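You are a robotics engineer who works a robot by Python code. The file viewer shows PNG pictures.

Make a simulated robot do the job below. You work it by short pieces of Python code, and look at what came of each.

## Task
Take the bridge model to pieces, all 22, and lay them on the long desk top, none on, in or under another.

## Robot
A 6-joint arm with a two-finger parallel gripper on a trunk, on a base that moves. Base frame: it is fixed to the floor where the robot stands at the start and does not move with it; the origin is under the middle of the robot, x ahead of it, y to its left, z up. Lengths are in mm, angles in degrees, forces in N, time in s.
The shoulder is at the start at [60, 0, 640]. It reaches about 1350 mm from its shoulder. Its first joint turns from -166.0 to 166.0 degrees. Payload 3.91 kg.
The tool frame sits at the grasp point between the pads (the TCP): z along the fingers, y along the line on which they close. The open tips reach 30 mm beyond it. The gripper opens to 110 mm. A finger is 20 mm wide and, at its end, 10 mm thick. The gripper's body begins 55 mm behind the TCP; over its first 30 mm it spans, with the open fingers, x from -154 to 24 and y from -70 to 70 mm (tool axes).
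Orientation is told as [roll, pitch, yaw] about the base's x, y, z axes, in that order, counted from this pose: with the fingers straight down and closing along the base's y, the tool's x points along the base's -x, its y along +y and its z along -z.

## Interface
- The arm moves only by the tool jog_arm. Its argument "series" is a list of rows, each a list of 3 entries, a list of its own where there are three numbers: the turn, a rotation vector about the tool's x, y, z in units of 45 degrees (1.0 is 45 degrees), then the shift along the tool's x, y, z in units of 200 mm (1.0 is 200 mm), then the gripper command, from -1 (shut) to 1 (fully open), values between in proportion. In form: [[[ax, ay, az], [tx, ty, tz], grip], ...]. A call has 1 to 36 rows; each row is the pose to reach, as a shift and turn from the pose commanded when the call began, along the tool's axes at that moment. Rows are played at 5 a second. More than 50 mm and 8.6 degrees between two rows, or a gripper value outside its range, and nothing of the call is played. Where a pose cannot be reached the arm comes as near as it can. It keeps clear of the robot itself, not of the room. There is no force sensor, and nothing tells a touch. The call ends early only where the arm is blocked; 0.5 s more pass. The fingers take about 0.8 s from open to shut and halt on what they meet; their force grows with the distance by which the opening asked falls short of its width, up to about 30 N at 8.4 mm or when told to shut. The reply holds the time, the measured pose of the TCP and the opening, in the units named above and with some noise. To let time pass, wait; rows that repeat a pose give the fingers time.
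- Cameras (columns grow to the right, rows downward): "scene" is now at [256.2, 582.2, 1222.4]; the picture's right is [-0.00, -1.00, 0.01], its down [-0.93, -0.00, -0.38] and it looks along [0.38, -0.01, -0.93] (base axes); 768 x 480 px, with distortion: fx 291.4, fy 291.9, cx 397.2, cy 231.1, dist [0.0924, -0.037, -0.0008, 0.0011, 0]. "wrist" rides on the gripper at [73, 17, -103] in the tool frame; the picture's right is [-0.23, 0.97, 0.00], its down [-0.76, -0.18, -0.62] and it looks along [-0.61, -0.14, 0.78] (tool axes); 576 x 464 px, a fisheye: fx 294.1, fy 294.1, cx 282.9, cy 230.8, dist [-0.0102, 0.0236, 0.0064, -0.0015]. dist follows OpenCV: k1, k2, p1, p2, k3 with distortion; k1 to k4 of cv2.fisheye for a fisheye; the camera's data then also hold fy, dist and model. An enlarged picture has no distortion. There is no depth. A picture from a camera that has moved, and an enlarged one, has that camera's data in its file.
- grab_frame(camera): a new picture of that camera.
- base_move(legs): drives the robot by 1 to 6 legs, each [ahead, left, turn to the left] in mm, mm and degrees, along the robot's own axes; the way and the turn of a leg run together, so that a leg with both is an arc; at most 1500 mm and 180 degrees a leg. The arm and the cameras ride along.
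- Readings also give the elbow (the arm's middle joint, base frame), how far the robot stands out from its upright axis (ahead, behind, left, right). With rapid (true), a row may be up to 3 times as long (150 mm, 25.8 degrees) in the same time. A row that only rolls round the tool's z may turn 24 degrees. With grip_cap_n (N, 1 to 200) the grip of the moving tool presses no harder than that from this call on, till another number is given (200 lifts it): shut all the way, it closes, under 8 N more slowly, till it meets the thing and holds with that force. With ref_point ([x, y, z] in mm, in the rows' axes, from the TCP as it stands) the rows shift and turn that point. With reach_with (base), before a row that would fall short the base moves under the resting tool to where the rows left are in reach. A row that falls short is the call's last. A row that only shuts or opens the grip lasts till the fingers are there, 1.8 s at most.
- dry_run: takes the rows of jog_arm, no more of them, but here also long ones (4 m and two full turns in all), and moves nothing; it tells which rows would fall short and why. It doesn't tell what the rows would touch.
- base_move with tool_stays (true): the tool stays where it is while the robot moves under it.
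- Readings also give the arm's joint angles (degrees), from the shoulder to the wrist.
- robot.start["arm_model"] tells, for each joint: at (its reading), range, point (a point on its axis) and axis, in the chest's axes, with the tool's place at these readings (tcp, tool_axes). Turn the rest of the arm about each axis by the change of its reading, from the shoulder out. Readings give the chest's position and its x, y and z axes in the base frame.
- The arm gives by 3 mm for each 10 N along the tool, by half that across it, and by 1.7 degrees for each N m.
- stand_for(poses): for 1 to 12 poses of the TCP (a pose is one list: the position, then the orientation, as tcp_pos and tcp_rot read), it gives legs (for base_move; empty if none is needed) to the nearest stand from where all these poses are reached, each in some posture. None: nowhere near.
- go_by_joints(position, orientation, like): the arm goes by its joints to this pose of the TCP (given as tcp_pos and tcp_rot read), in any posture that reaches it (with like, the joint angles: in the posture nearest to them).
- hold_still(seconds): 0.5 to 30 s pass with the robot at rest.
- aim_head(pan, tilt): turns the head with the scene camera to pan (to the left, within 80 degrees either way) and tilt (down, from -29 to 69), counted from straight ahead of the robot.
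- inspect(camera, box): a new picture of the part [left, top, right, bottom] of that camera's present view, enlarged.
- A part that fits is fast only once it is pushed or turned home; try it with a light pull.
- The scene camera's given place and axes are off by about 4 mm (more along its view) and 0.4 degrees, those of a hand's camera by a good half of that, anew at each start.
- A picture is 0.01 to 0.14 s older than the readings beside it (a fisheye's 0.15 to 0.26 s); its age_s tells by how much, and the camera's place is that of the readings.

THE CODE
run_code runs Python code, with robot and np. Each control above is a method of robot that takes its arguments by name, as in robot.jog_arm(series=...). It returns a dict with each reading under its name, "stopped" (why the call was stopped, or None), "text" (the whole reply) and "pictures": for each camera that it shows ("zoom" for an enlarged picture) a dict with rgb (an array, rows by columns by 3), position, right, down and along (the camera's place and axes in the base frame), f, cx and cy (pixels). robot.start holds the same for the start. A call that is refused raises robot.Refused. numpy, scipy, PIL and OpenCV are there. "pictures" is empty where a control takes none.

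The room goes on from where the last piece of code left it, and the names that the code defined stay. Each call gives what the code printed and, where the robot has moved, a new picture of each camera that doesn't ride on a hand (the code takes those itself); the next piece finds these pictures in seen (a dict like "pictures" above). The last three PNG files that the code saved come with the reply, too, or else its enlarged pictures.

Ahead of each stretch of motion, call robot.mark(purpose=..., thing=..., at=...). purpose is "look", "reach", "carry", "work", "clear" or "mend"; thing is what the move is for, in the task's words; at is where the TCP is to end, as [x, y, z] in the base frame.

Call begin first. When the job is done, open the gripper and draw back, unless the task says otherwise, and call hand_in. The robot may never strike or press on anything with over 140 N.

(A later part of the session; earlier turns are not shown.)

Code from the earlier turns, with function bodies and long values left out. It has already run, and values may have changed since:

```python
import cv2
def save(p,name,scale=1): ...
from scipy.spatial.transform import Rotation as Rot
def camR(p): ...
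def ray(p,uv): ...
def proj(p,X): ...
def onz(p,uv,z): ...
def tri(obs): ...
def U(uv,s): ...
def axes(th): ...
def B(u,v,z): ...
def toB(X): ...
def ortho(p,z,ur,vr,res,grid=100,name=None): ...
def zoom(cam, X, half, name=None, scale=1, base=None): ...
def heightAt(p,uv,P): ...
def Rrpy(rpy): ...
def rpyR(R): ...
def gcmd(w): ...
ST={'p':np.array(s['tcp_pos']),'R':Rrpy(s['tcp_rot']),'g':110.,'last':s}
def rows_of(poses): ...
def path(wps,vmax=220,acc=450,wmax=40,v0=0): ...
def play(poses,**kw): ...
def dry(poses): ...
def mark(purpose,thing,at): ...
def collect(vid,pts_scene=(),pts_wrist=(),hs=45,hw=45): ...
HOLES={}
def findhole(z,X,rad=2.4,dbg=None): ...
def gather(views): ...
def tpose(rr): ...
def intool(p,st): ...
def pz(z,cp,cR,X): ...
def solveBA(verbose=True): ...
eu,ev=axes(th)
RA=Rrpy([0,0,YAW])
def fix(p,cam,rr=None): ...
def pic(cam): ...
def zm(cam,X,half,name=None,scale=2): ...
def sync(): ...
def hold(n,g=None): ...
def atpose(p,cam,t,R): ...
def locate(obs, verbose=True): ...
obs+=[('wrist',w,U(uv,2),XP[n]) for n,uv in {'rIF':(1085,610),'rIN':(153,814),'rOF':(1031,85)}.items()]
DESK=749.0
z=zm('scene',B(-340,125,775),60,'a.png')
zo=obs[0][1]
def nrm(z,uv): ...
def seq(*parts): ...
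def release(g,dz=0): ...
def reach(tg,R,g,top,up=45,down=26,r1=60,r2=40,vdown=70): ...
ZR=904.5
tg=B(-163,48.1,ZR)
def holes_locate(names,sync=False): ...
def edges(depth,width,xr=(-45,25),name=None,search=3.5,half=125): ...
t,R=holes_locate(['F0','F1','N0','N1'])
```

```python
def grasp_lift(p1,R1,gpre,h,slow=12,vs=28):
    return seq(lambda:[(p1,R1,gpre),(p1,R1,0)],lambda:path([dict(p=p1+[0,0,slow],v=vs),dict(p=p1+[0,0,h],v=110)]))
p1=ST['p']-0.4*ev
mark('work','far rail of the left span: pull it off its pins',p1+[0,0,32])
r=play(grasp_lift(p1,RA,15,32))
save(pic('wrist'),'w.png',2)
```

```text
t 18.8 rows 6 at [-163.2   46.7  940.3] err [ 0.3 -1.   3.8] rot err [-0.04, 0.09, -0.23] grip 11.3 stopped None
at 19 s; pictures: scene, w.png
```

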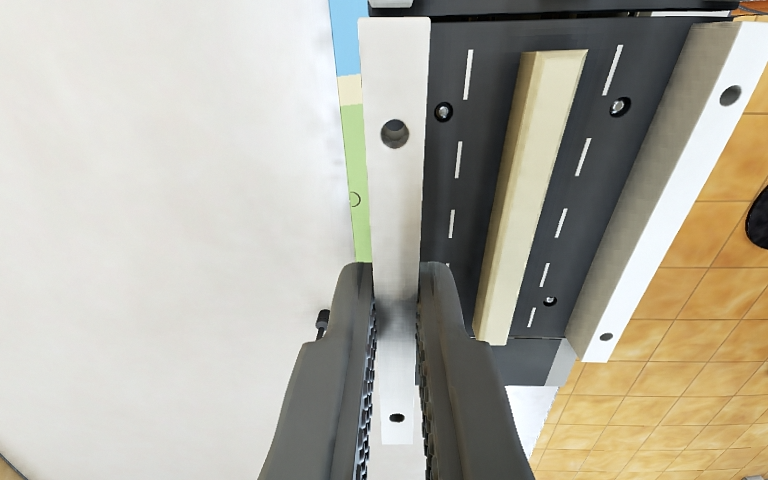

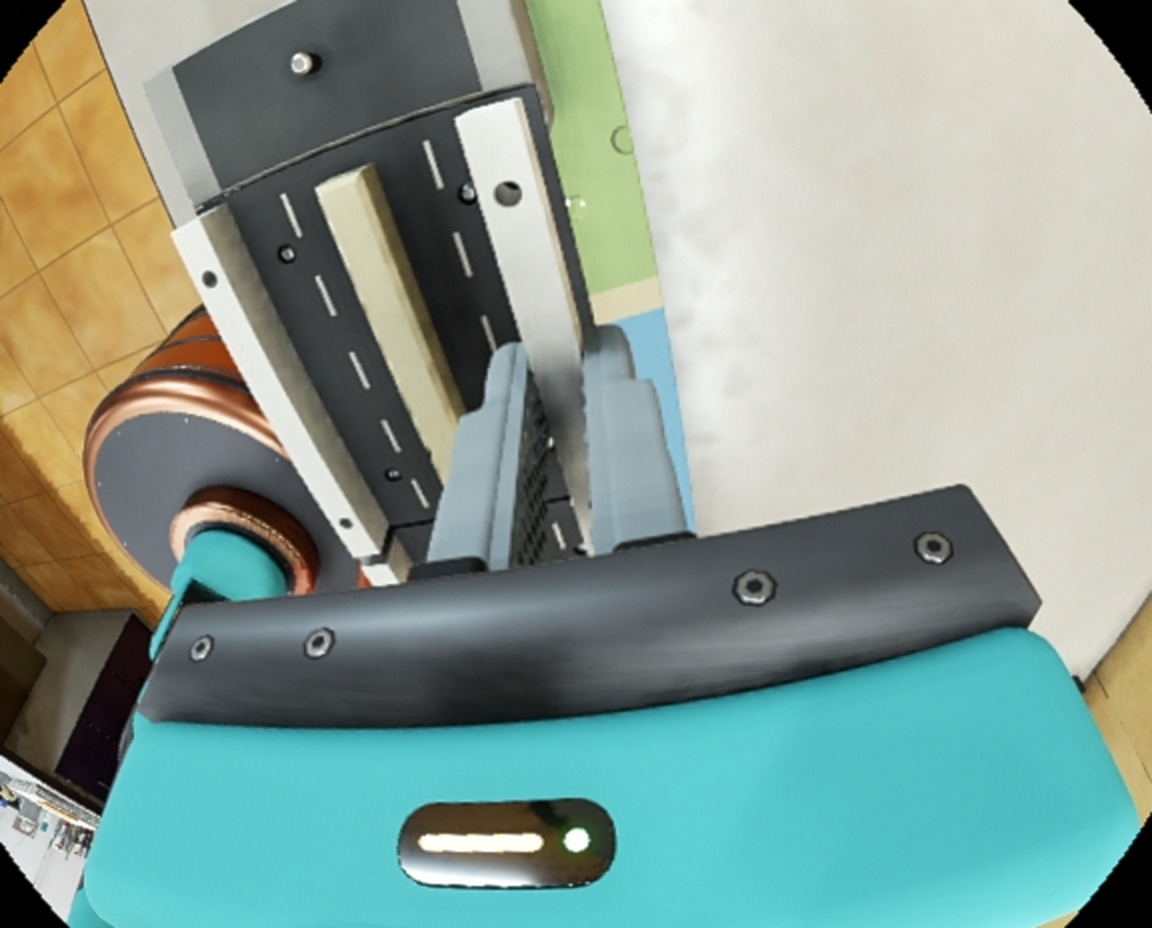

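```python
def lower(u,v,zt,top,R,r=100):
    tg=B(u,v,zt)
    return [dict(p=B(u,v,top),R=R,r=min(r,top-zt-25)),dict(p=tg+[0,0,10],v=200),dict(p=tg,v=30)]
PLACED={'lampL':(-340,125)}
zt=DESK+33.3-0.6
mark('carry','far rail of the left span to the desk top',B(-150,285,zt))
r=play(path(lower(-150,285,zt,936.5,RA,110)))
a0=pic('scene')
mark('clear','far rail of the left span',ST['p']); r=release(28); PLACED['railAF']=(-150,285)
a1=pic('scene'); save(np.hstack([a0['rgb'][:,250:550],a1['rgb'][:,250:550]]),'a.png',2)
tg=B(-163,-48.1,ZR)
mark('reach','near rail of the left span',tg)
r=play(reach(tg,RA,28,962,up=40,r1=120))
c,a=edges(16.8,12)
t,R=holes_locate(['N0','N1'])
```

```text
t 21.5 rows 12 at [-148.9  283.7  784.1] err [ 1.1 -1.3  2.4] rot err [-0.13, 0.05, -0.33] grip 11.3 stopped None
t 22.1 rows 1 at [-148.6  283.5  785.5] err [ 1.4 -1.5  3.8] rot err [0.16, -0.37, -0.23] grip 28.1 stopped None
t 25.6 rows 15 at [-161.1  -49.3  905.6] err [ 1.9 -1.2  1.1] rot err [0.16, -0.37, -0.23] grip 28.1 stopped None
bar: y 0.35 yaw -0.10 width 11.9 score 22.8
holes used 2
true-cmd uvz [0.52, -0.28, -0.77] rot uvz [-0.0, -0.01, -0.25] res [-0.1 -0.   0.1 -0. ]
at 26 s; pictures: scene, a.png
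```

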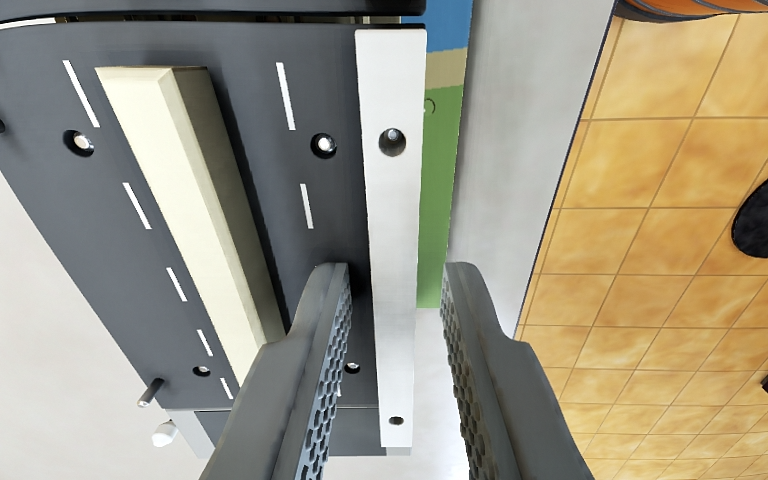

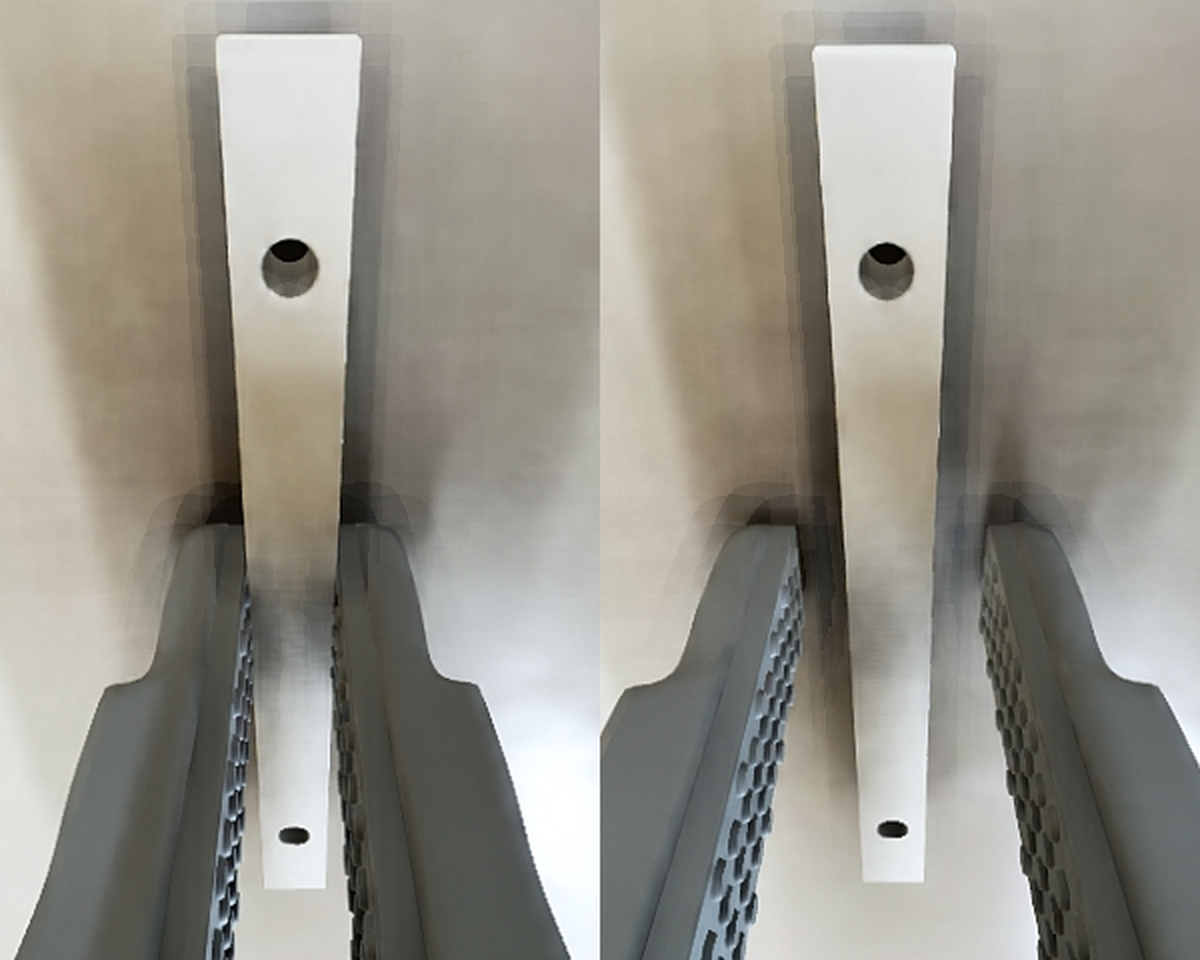

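```python
DESK=747.8
def pick_place(name,c,gpre,below,place,top,Rp=None,gopen=28,r1=None,r2=100,slow=12,yaw=0,dz=0,check=True):
    """c: offset of the piece along tool y; below: its underside beyond the TCP"""
    R1=Rot.from_rotvec([0,0,yaw],degrees=True).as_matrix()@ST['R']; Rp=ST['R'] if Rp is None else Rp
    p1=ST['p']+c*ST['R'][:,1]+[0,0,dz]; zt=DESK+below+dz-0.6
    if r1 is None: r1=top-p1[2]-slow-12
    mark('carry',name+' to the desk top',B(*place,zt))
    r=play(seq(lambda:[(p1,R1,gpre),(p1,R1,0)],
        lambda:path([dict(p=p1+[0,0,slow],v=30),dict(p=np.array([p1[0],p1[1],top]),r=r1)]+lower(*place,zt,top,Rp,r2))))
    a0=pic('scene')
    if check and r['grip_width']<4: raise RuntimeError('empty')
    mark('clear',name,ST['p']); r=release(gopen); PLACED[name]=place
    a1=pic('scene'); save(np.hstack([a0['rgb'][:,200:600],a1['rgb'][:,200:600]]),'rel.png',1.5)
def goto(name,tg,R,g,top=962,up=40,r1=120,**k):
    mark('reach',name,tg); return play(reach(tg,R,g,top,up=up,r1=r1,**k))
def resync(t): 
    ST['p']=np.array(t).copy()
zb=t[2]-871.5; resync(t)
pick_place('near rail of the left span',0.35,16,zb,(-150,240),950)
goto('far rail of the middle span',B(0,48.1,ZR),RA,28)
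c,a=edges(16.8,12)
t,R=holes_locate(['F2','F3','N2'])
```

```text
t 30.6 rows 18 at [-150.8  240.6  783.4] err [-0.8  0.6  4. ] rot err [0.09, 0.04, -0.23] grip 11.3 stopped None
t 31.3 rows 1 at [-149.7  238.6  781.1] err [ 0.3 -1.4  1.7] rot err [0.09, 0.04, -0.23] grip 28.0 stopped None
t 34.3 rows 13 at [  1.3  44.9 906.8] err [ 1.3 -3.2  2.3] rot err [0.18, 0.08, -0.23] grip 28.0 stopped None
bar: y 1.55 yaw -0.30 width 11.5 score 18.2
holes used 2
true-cmd uvz [1.32, -1.19, 1.68] rot uvz [-0.15, 0.04, 0.03] res [-0.  -0.   0.1  0. ]
at 34 s; pictures: scene, rel.png
```

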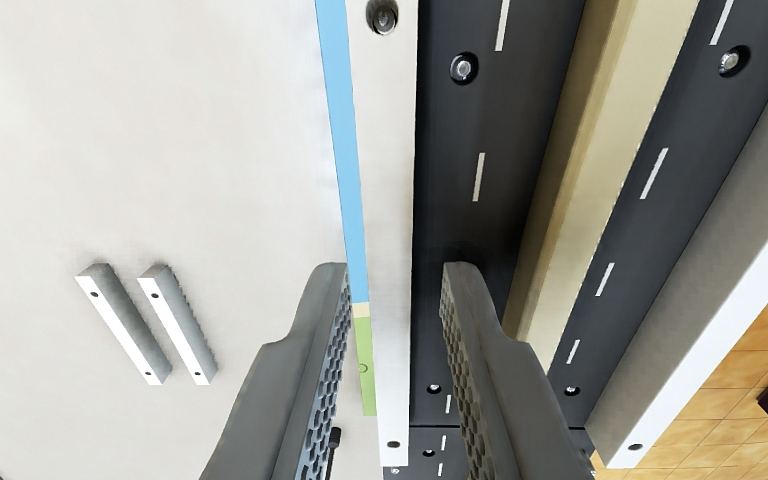

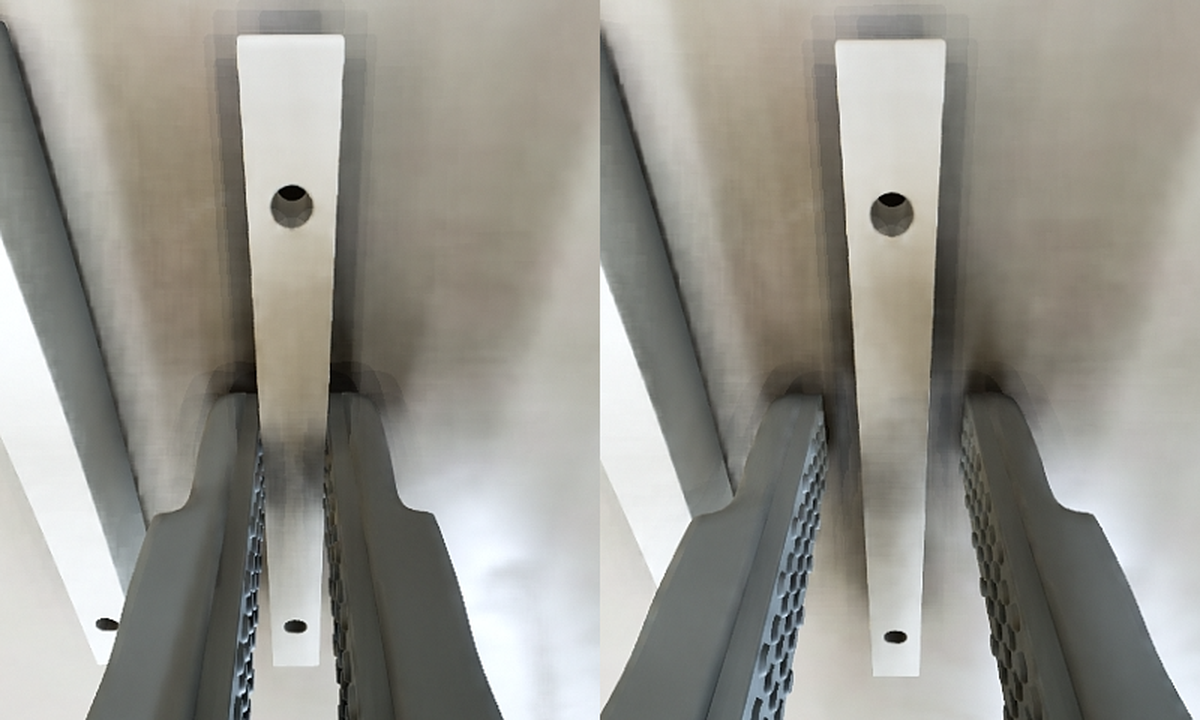

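```python
DESK=748.4
def resync(t,k=.4): ST['p']=ST['p']+k*(np.array(t)-ST['p'])
zb=t[2]-871.5; resync(t)
pick_place('far rail of the middle span',1.4,17,zb,(40,285),950)
goto('near rail of the middle span',B(0,-48.1,ZR),RA,28)
c,a=edges(16.8,12)
t,R=holes_locate(['N2','N3','N1'])
```

```text
t 38.8 rows 17 at [ 38.7 283.4 785.6] err [-1.3 -1.6  3.1] rot err [0.05, 0.13, -0.23] grip 11.6 stopped None
t 39.7 rows 1 at [ 38.7 284.9 783.2] err [-1.3 -0.1  0.7] rot err [0.05, 0.13, -0.13] grip 28.7 stopped None
t 43.4 rows 15 at [ -1.5 -50.8 904.3] err [-1.5 -2.7 -0.2] rot err [-0.04, 0.09, -0.33] grip 28.7 stopped None
bar: y 2.15 yaw -0.20 width 12.1 score 28.3
holes used 1
true-cmd uvz [0.15, -1.94, -0.65] rot uvz [-0.01, -0.02, 0.04] res [ 0. -0.]
at 43 s; pictures: scene, rel.png
```

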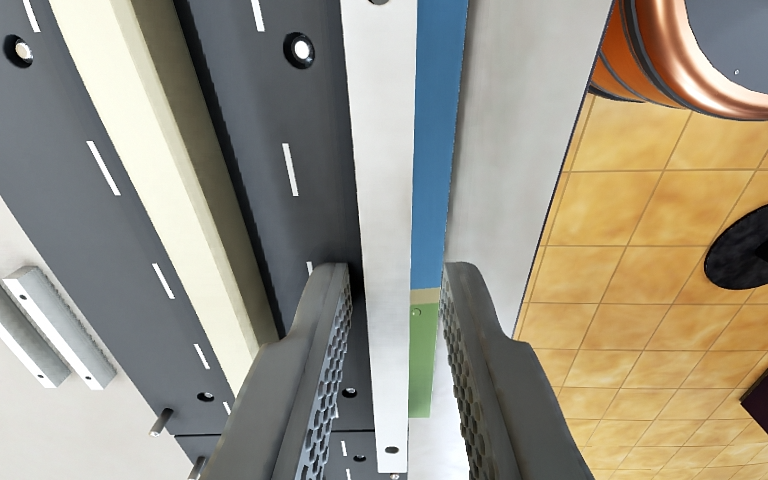

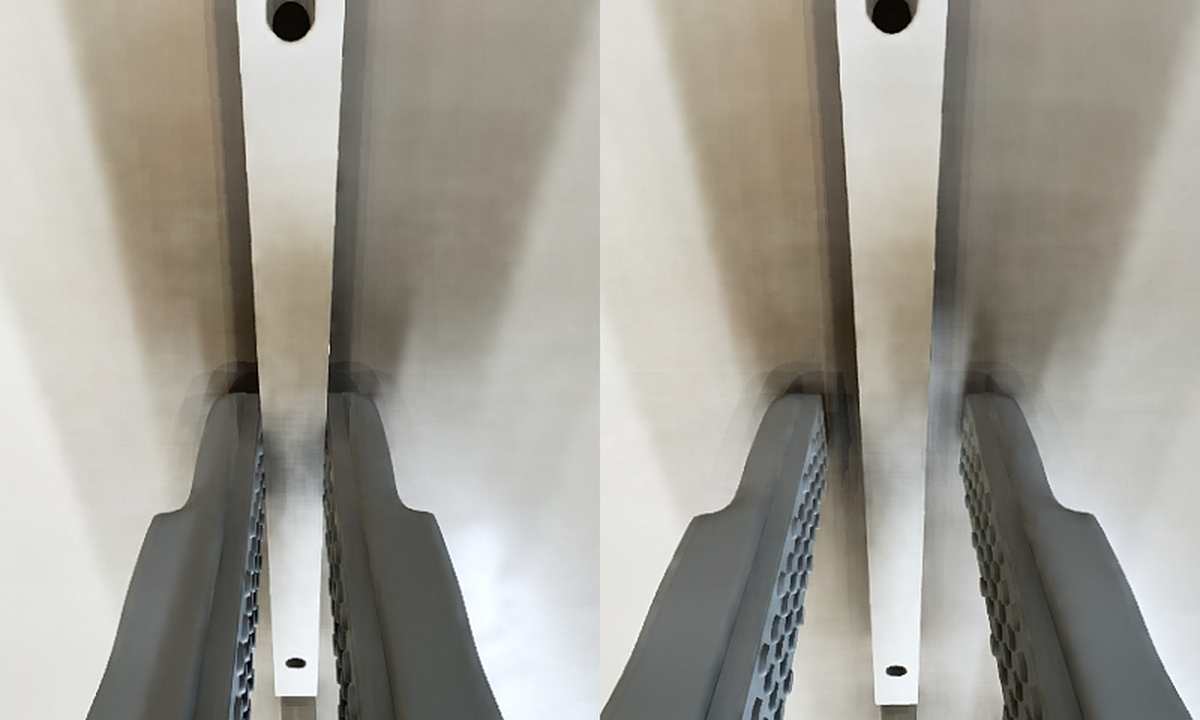

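```python
DESK=749.1
resync(t)
pick_place('near rail of the middle span',2.1,18,31.8,(40,240),950)
goto('right lamp',B(258.6,0,963.5),RA,30,top=1020,up=40,r1=170,down=30)
t,R=holes_locate(['N5','F5'])
z=zm('scene',B(258.6,0,940),110,'a.png'); w=zm('wrist',B(258.6,0,930),70,'b.png')
```

```text
t 48.3 rows 18 at [ 41.2 238.6 782.5] err [ 1.2 -1.4  2.2] rot err [0.21, -0.24, -0.13] grip 11.0 stopped None
t 48.8 rows 1 at [ 41.8 238.8 781.8] err [ 1.8 -1.2  1.5] rot err [0.17, -0.14, -0.13] grip 28.3 stopped None
t 52.3 rows 15 at [256.1   0.2 964.4] err [-2.5  0.2  0.9] rot err [0.26, -0.11, -0.23] grip 29.4 stopped None
holes used 0
true-cmd uvz [0.0, 0.0, 0.0] rot uvz [0.0, 0.0, 0.0] res []
at 52 s; pictures: scene, rel.png, a.png, b.png
```

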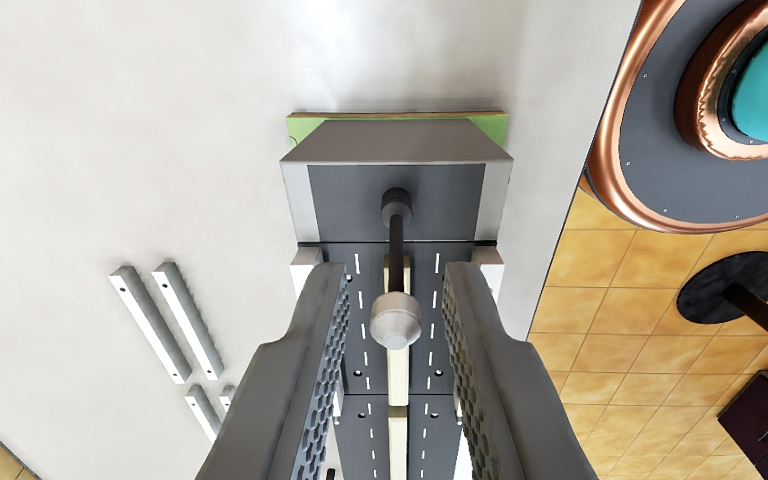

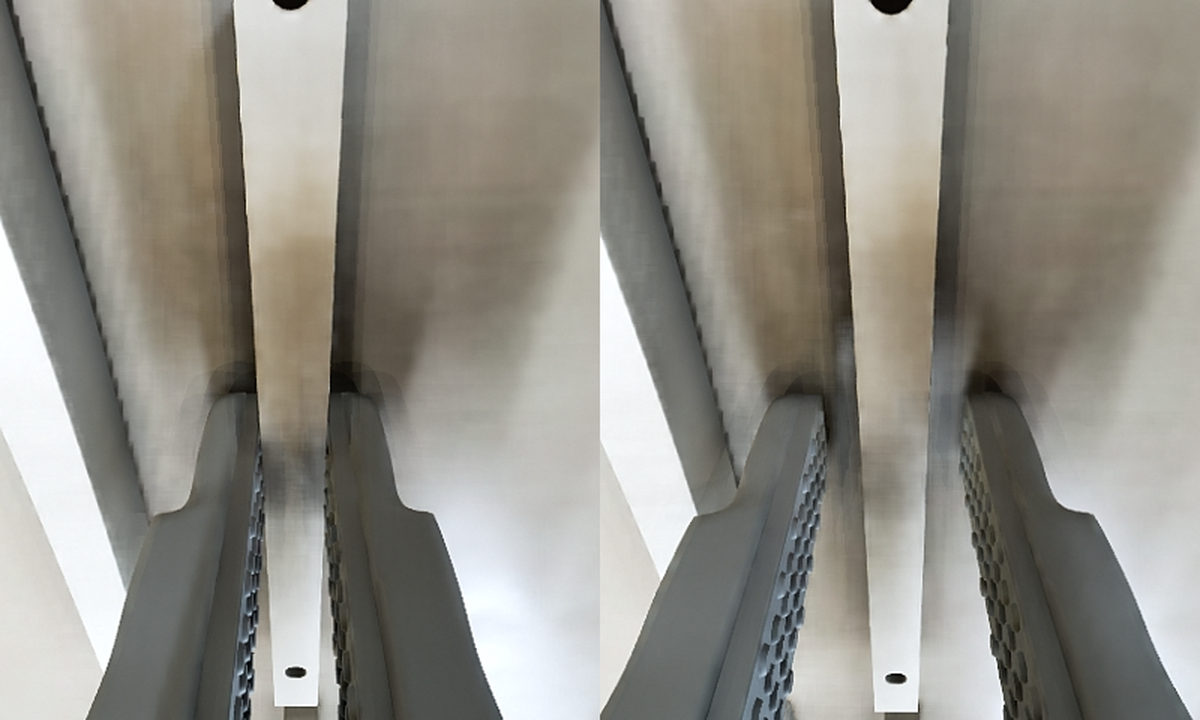

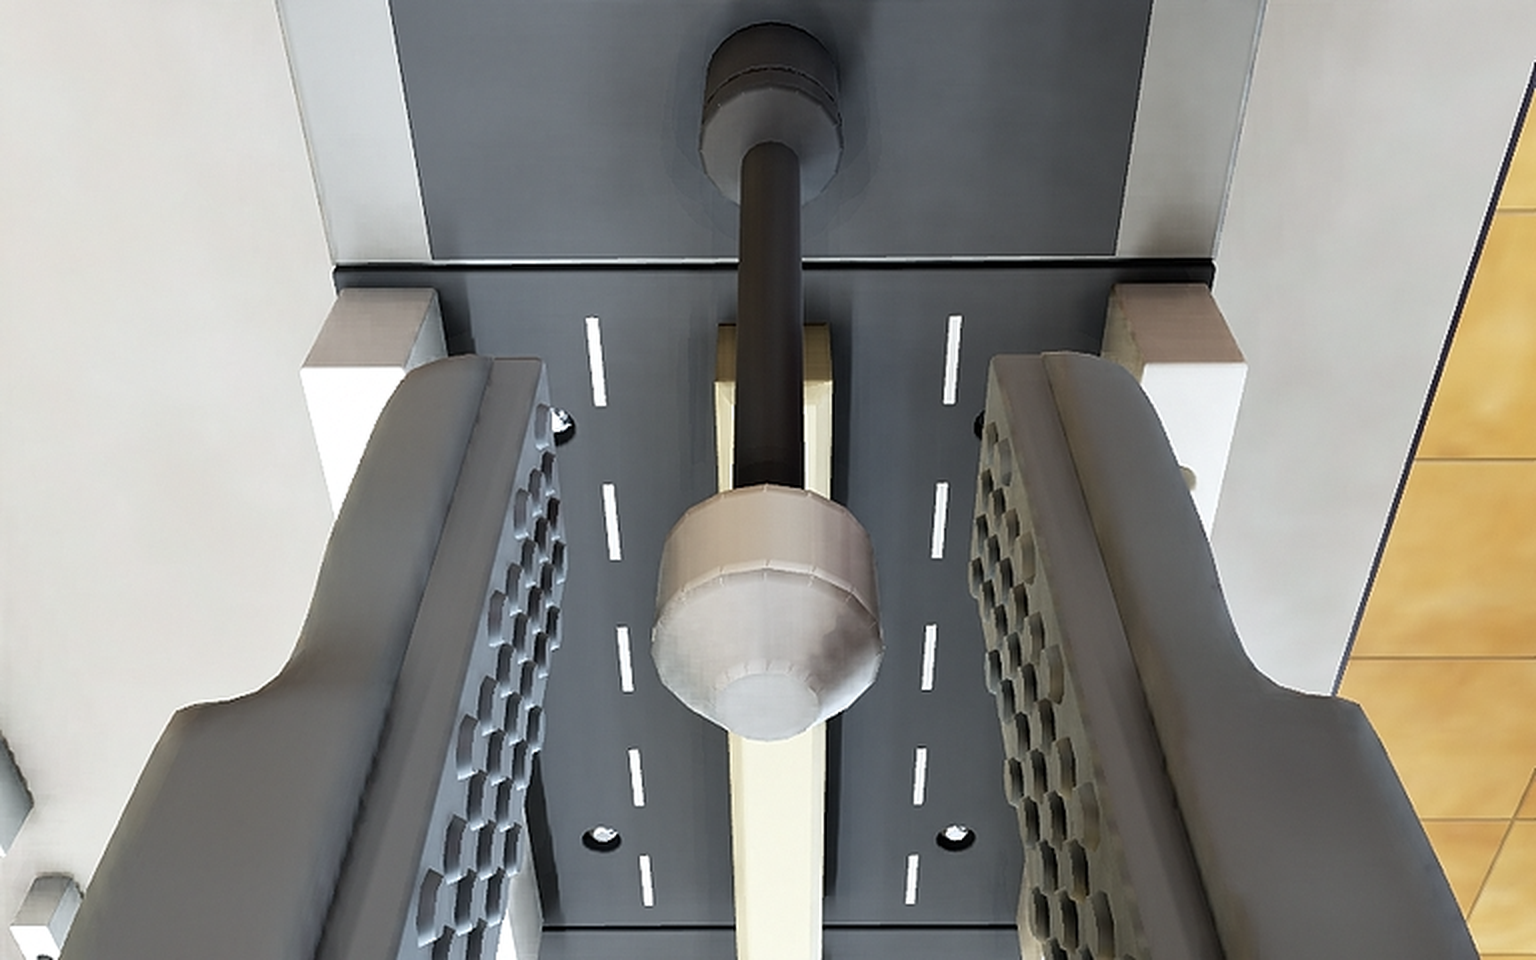

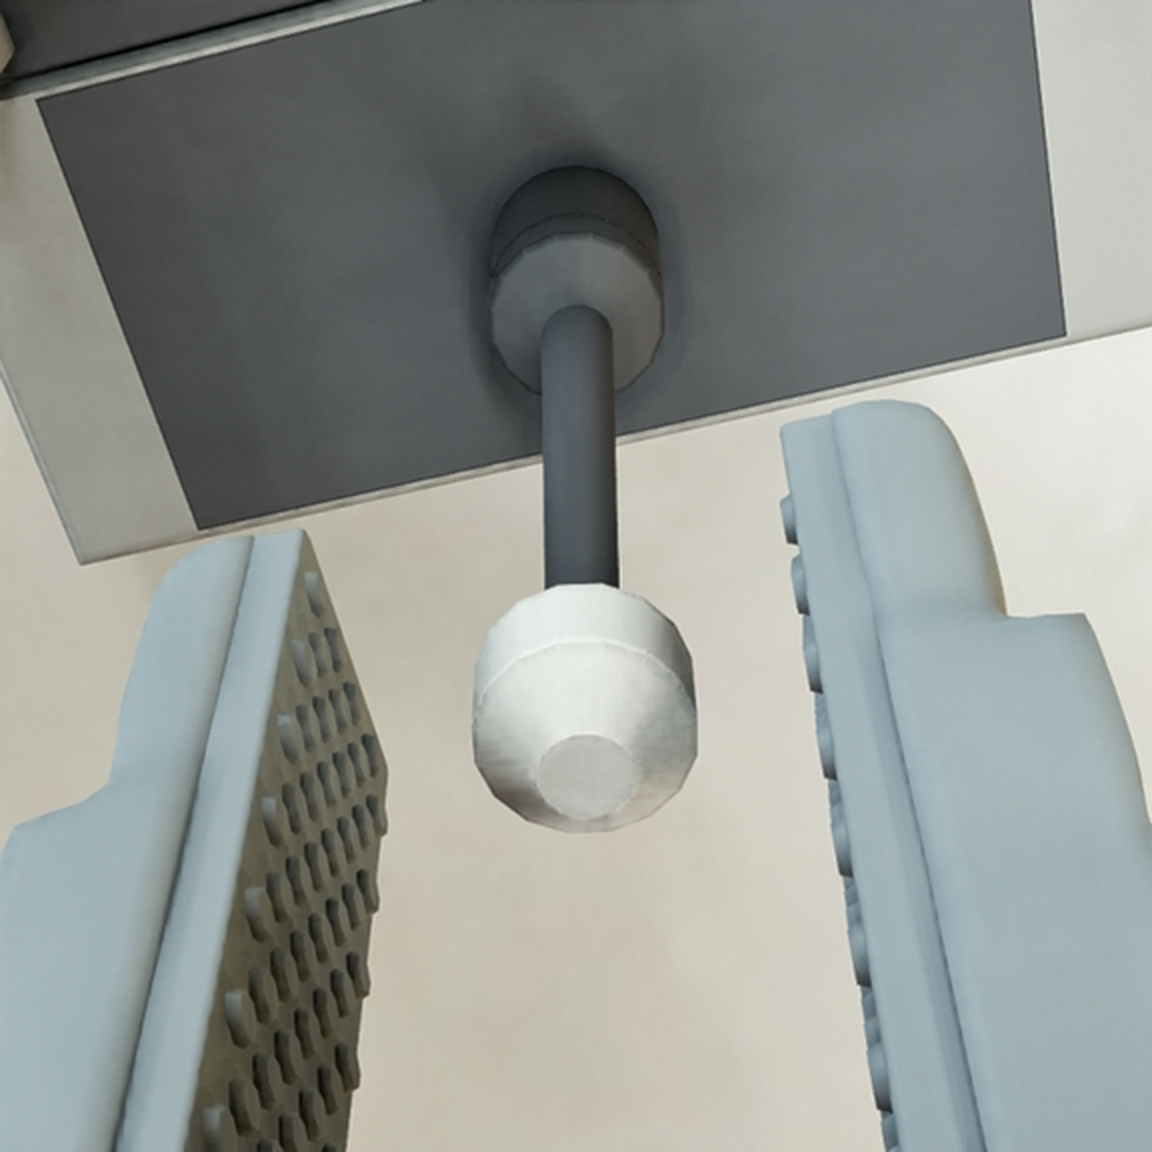

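```python
I3=np.eye(3); Z3=np.zeros(3)
X,e=tri([(atpose(z,'scene',Z3,I3),U((766,704),2)),(atpose(w,'wrist',Z3,I3),U((587,776),2))]); print('lamp top in tool',X.round(2).tolist(),e)
assert abs(X[1])<1.2 and abs(X[0])<4
pick_place('right lamp',X[1],20,X[2]+84.4,(400,250),1005,gopen=30,r1=20,r2=120)
goto('far rail of the right span',B(163,48.1,ZR),RA,28,top=968,up=50,r1=75)
c,a=edges(16.8,12)
t,R=holes_locate(['F4','F5','N4'])
```

```text
lamp top in tool [0.37, 0.5, 9.41] [0.4, 0.4]
t 57.0 rows 18 at [400.4 249.2 842.7] err [ 0.4 -0.8  0.4] rot err [0.22, -0.01, -0.23] grip 12.8 stopped None
t 57.5 rows 1 at [400.  248.7 843.5] err [-0.  -1.3  1.2] rot err [0.18, 0.08, -0.23] grip 29.8 stopped None
t 60.8 rows 13 at [163.2  47.2 906. ] err [ 0.2 -0.9  1.5] rot err [0.54, 0.01, -0.23] grip 29.1 stopped None
bar: y -0.55 yaw -0.30 width 11.9 score 17.8
holes used 3
true-cmd uvz [1.09, 0.63, -0.27] rot uvz [0.03, 0.07, -0.28] res [ 0.2  0.1 -0.  -0.1 -0.2  0.1]
at 61 s; pictures: scene, rel.png
```

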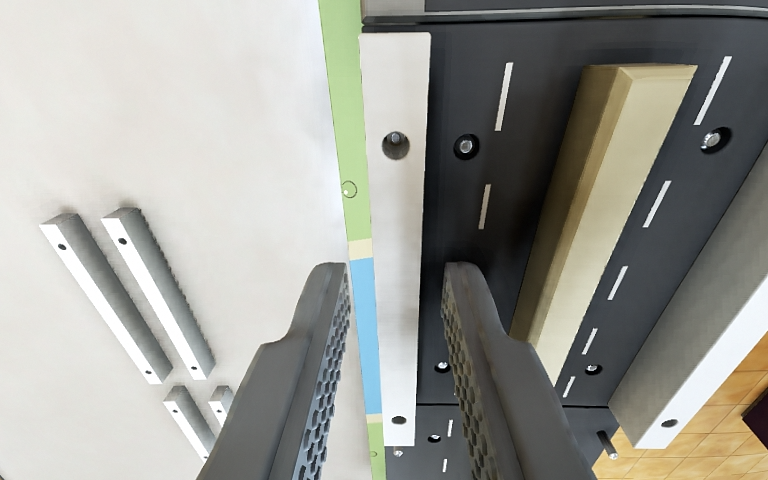

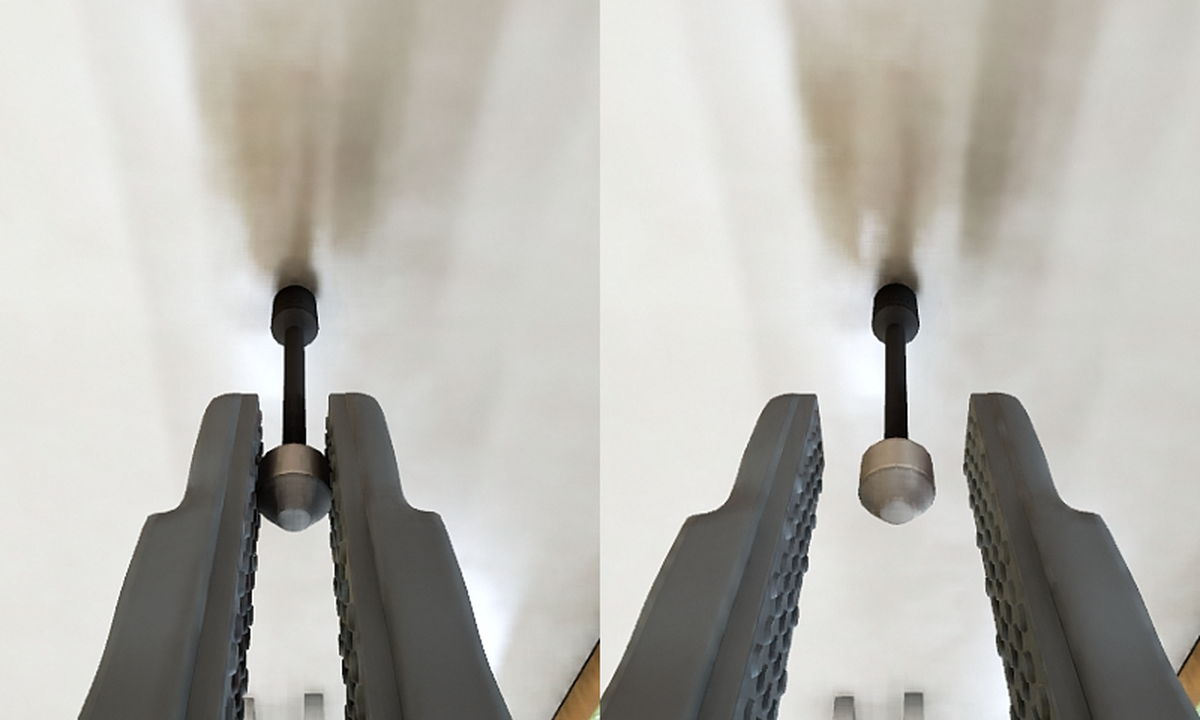

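```python
zb=t[2]-871.5; resync(t); DESK=748.9
pick_place('far rail of the right span',-0.6,17,zb,(230,285),950)
goto('near rail of the right span',B(163,-48.1,ZR),RA,28)
c,a=edges(16.8,12)
t,R=holes_locate(['N4','N5'])
```

```text
t 65.5 rows 17 at [230.  285.6 784. ] err [0.  0.6 3. ] rot err [0.38, -0.38, -0.23] grip 11.3 stopped None
t 66.5 rows 1 at [229.7 285.2 782.8] err [-0.3  0.2  1.8] rot err [0.3, -0.2, -0.23] grip 28.1 stopped None
t 69.9 rows 15 at [162.2 -50.  902.9] err [-0.8 -1.9 -1.6] rot err [0.3, -0.2, -0.23] grip 28.1 stopped None
bar: y 2.10 yaw -0.20 width 12.1 score 33.0
holes used 2
true-cmd uvz [-0.47, -1.99, -1.33] rot uvz [-0.01, -0.02, -0.19] res [-0.1 -0.   0.1  0. ]
at 70 s; pictures: scene, rel.png
```

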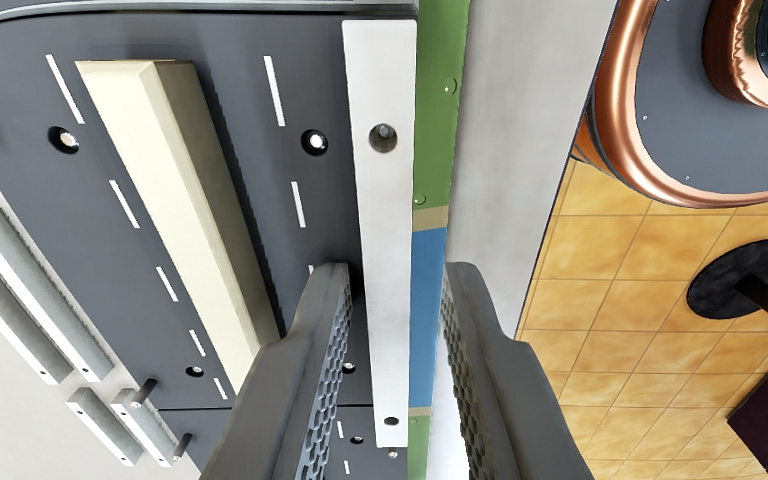

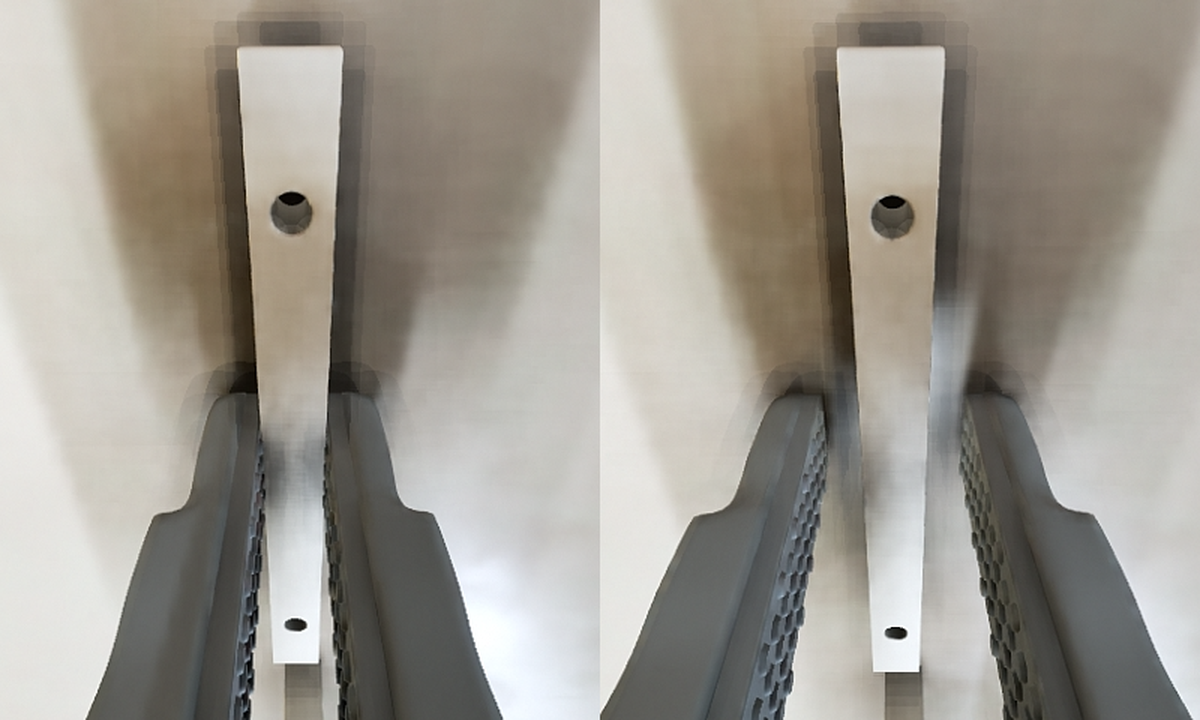

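```python
zb=t[2]-871.5; resync(t); DESK=749.3
pick_place('near rail of the right span',2.05,18,zb,(230,240),950)
goto('right deck, by its centre strip',B(163,0,905),RA,30)
c,a=edges(19,14,name='a.png')
save(pic('wrist'),'w.png',2)
```

```text
t 74.7 rows 18 at [229.1 239.2 783.1] err [-0.9 -0.8  2.7] rot err [0.17, -0.14, -0.13] grip 11.4 stopped None
t 75.2 rows 1 at [229.4 240.3 780.6] err [-0.6  0.3  0.2] rot err [0.13, -0.05, -0.13] grip 28.3 stopped None
t 78.3 rows 13 at [161.9  -3.8 904.9] err [-1.1 -3.8 -0.1] rot err [0.12, -0.28, -0.23] grip 28.9 stopped None
bar: y 3.25 yaw 0.00 width 13.5 score 24.8
at 78 s; pictures: scene, rel.png, a.png, w.png
```

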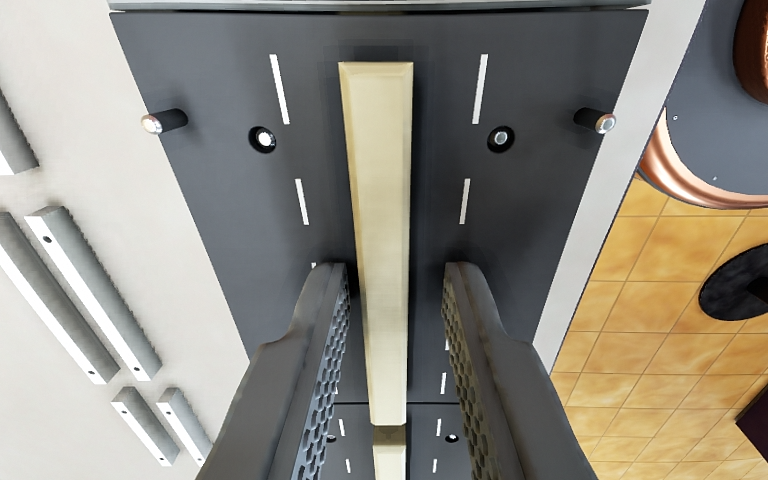

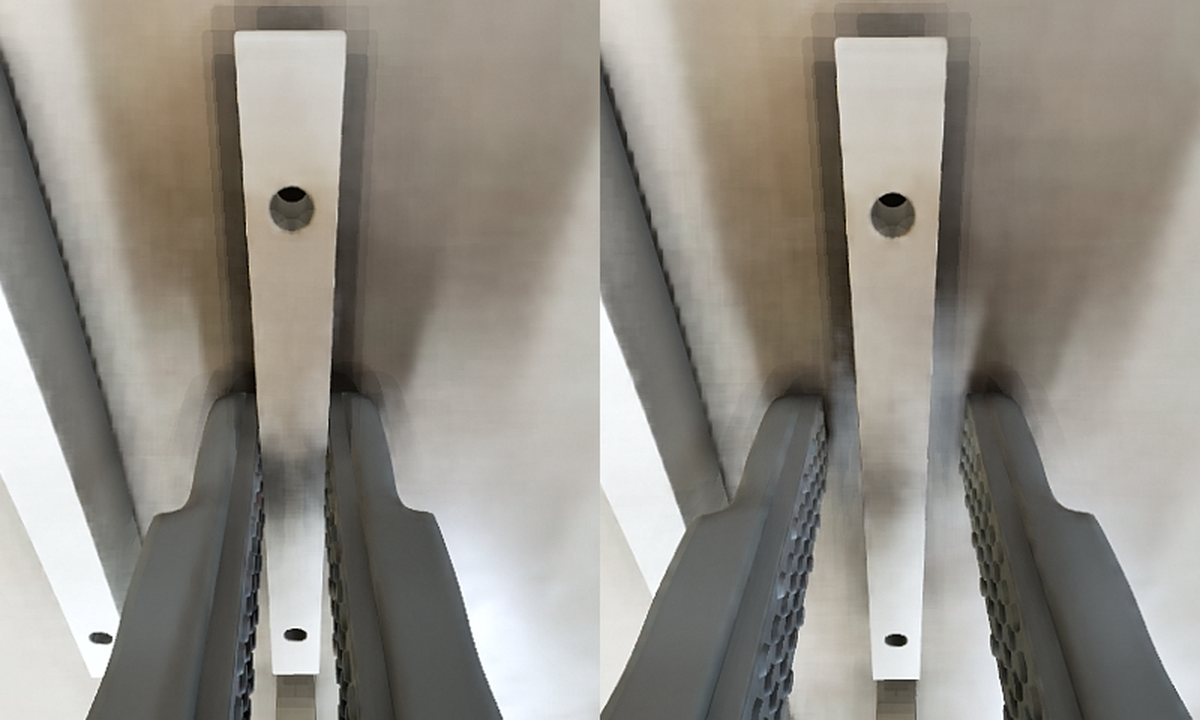

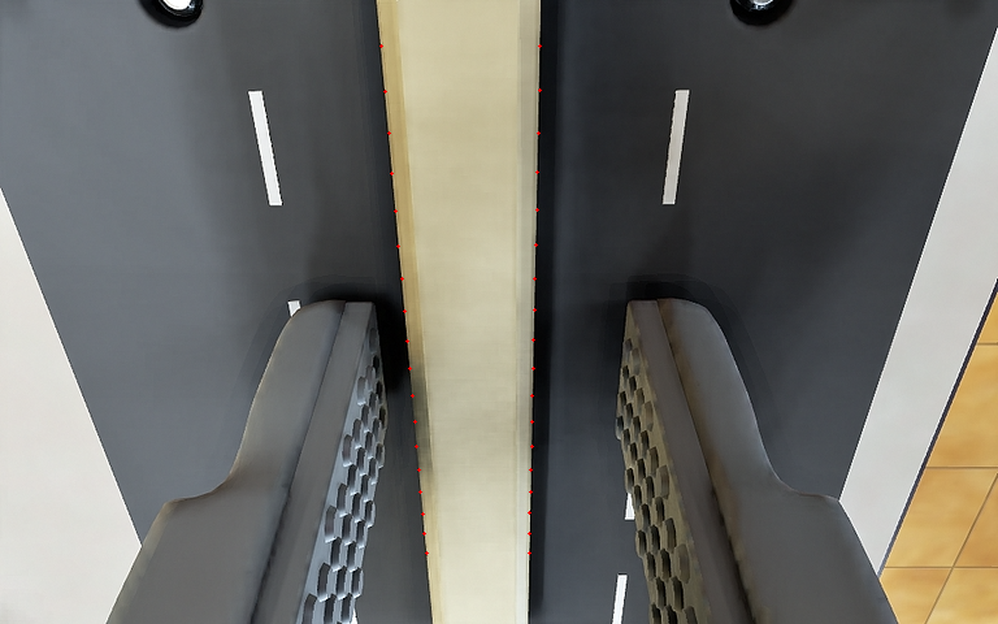

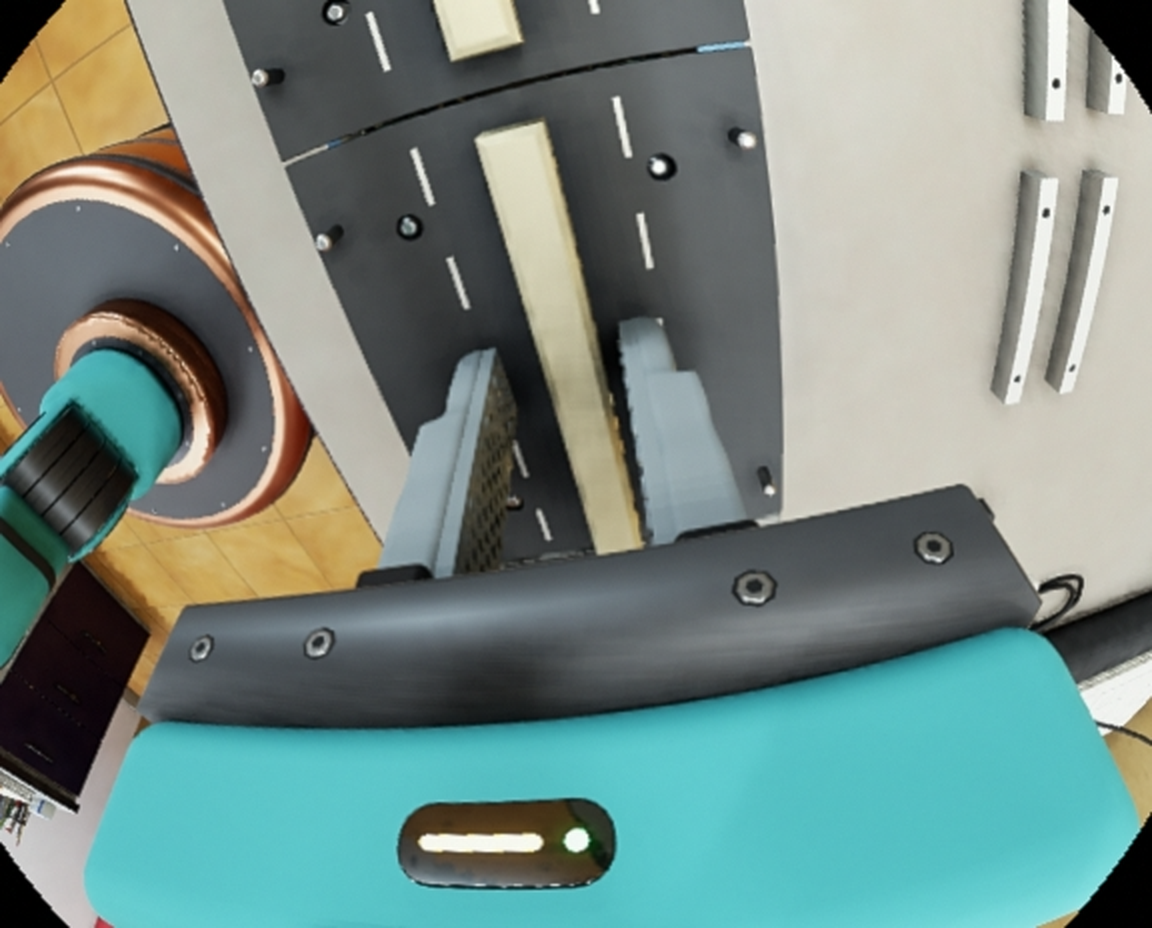

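```python
def toolpic(cam='scene'): return atpose(robot.grab_frame(camera=cam)['pictures'][cam],cam,Z3,I3)
def deck_depth(uvs,sp=60.):
    p=toolpic(); P=onz(p,uvs,33.); d=np.linalg.norm(P[0]-P[1]); cz=p['position'][2]
    dep=cz+(33-cz)*sp/d; P=onz(p,uvs,dep); print('depth %.1f'%dep,'holes in tool',P.round(1).tolist()); return dep
dep=deck_depth([(262.3,139),(501,139)])
ST['p']=ST['p']-3.2*ev*.8
p1=ST['p']+3.2*ev
mark('work','right deck: lift it off its pins',p1+[0,0,38])
r=play(grasp_lift(p1,RA,20,38),grip_cap_n=25)
save(pic('wrist'),'w.png',2)
```

```text
depth 33.7 holes in tool [[-45.9, 33.3, 33.7], [-45.8, -26.7, 33.7]]
t 80.7 rows 7 at [161.4   2.7 946.2] err [-1.6  2.1  3.2] rot err [0.41, 0.07, -0.23] grip 13.7 stopped None
at 81 s; pictures: scene, w.png
```

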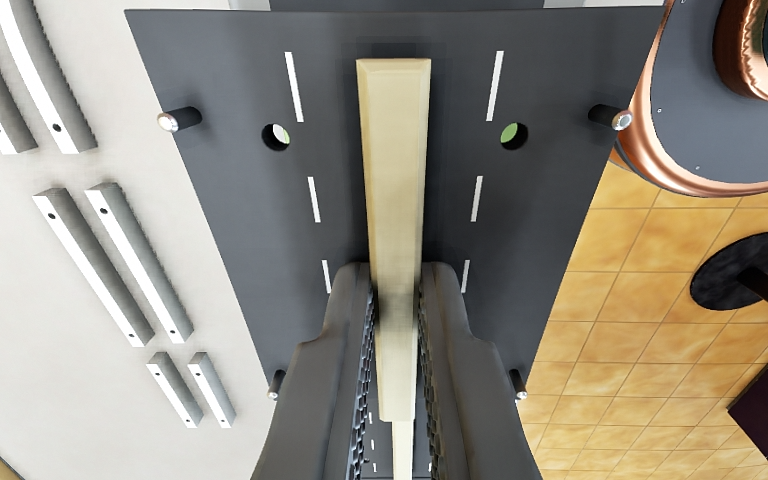

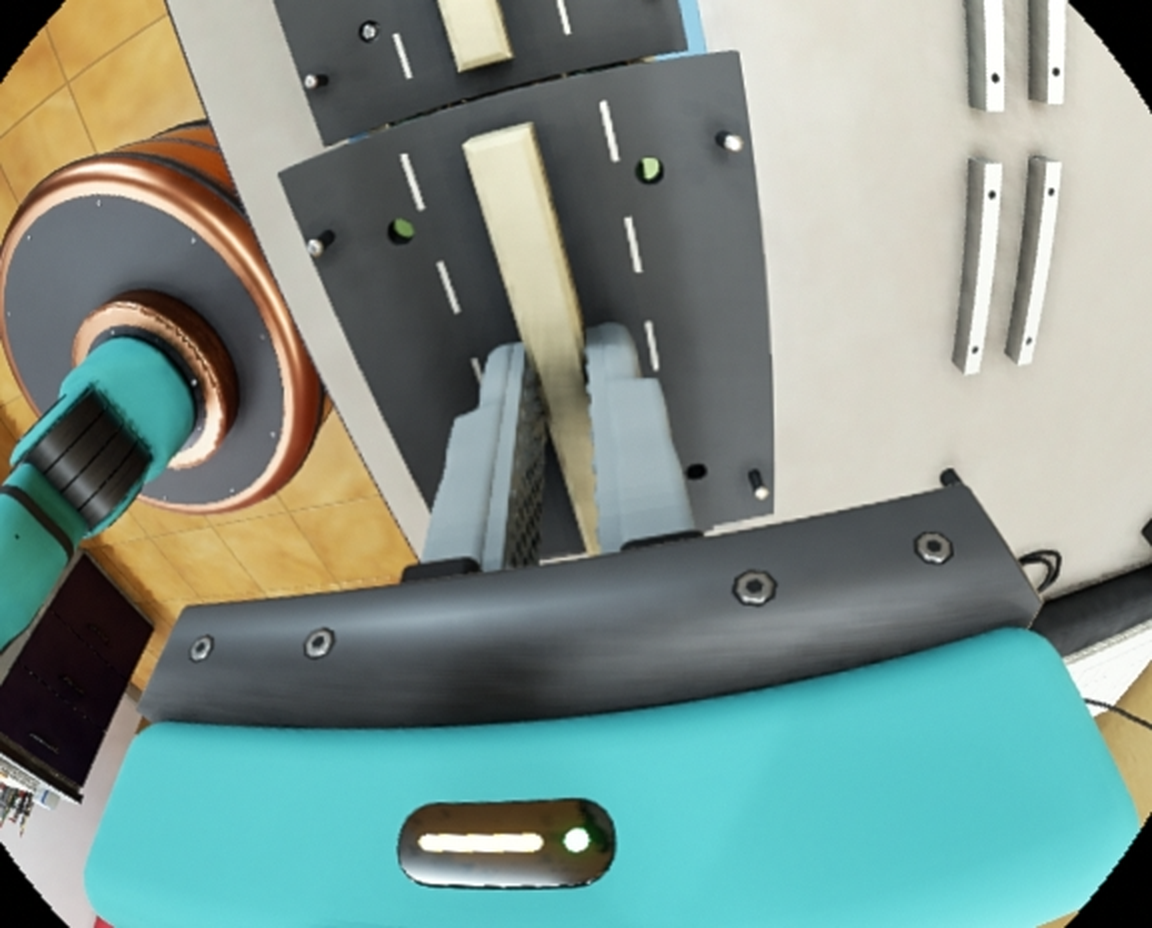

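```python
base=toolpic()
z=atpose(zoom('scene',np.array([-46,-30,33.7]),40,'a.png',2,base=base),'scene',Z3,I3)
ov=z['rgb'].copy()
print(onz(base,[(276,137),(514,136)],33.7))
w=zm('wrist',B(95,0,870),75,'b.png')
```

```text
[[-46.4  29.8  33.7]
 [-46.5 -29.8  33.7]]
at 81 s; pictures: a.png, b.png
```

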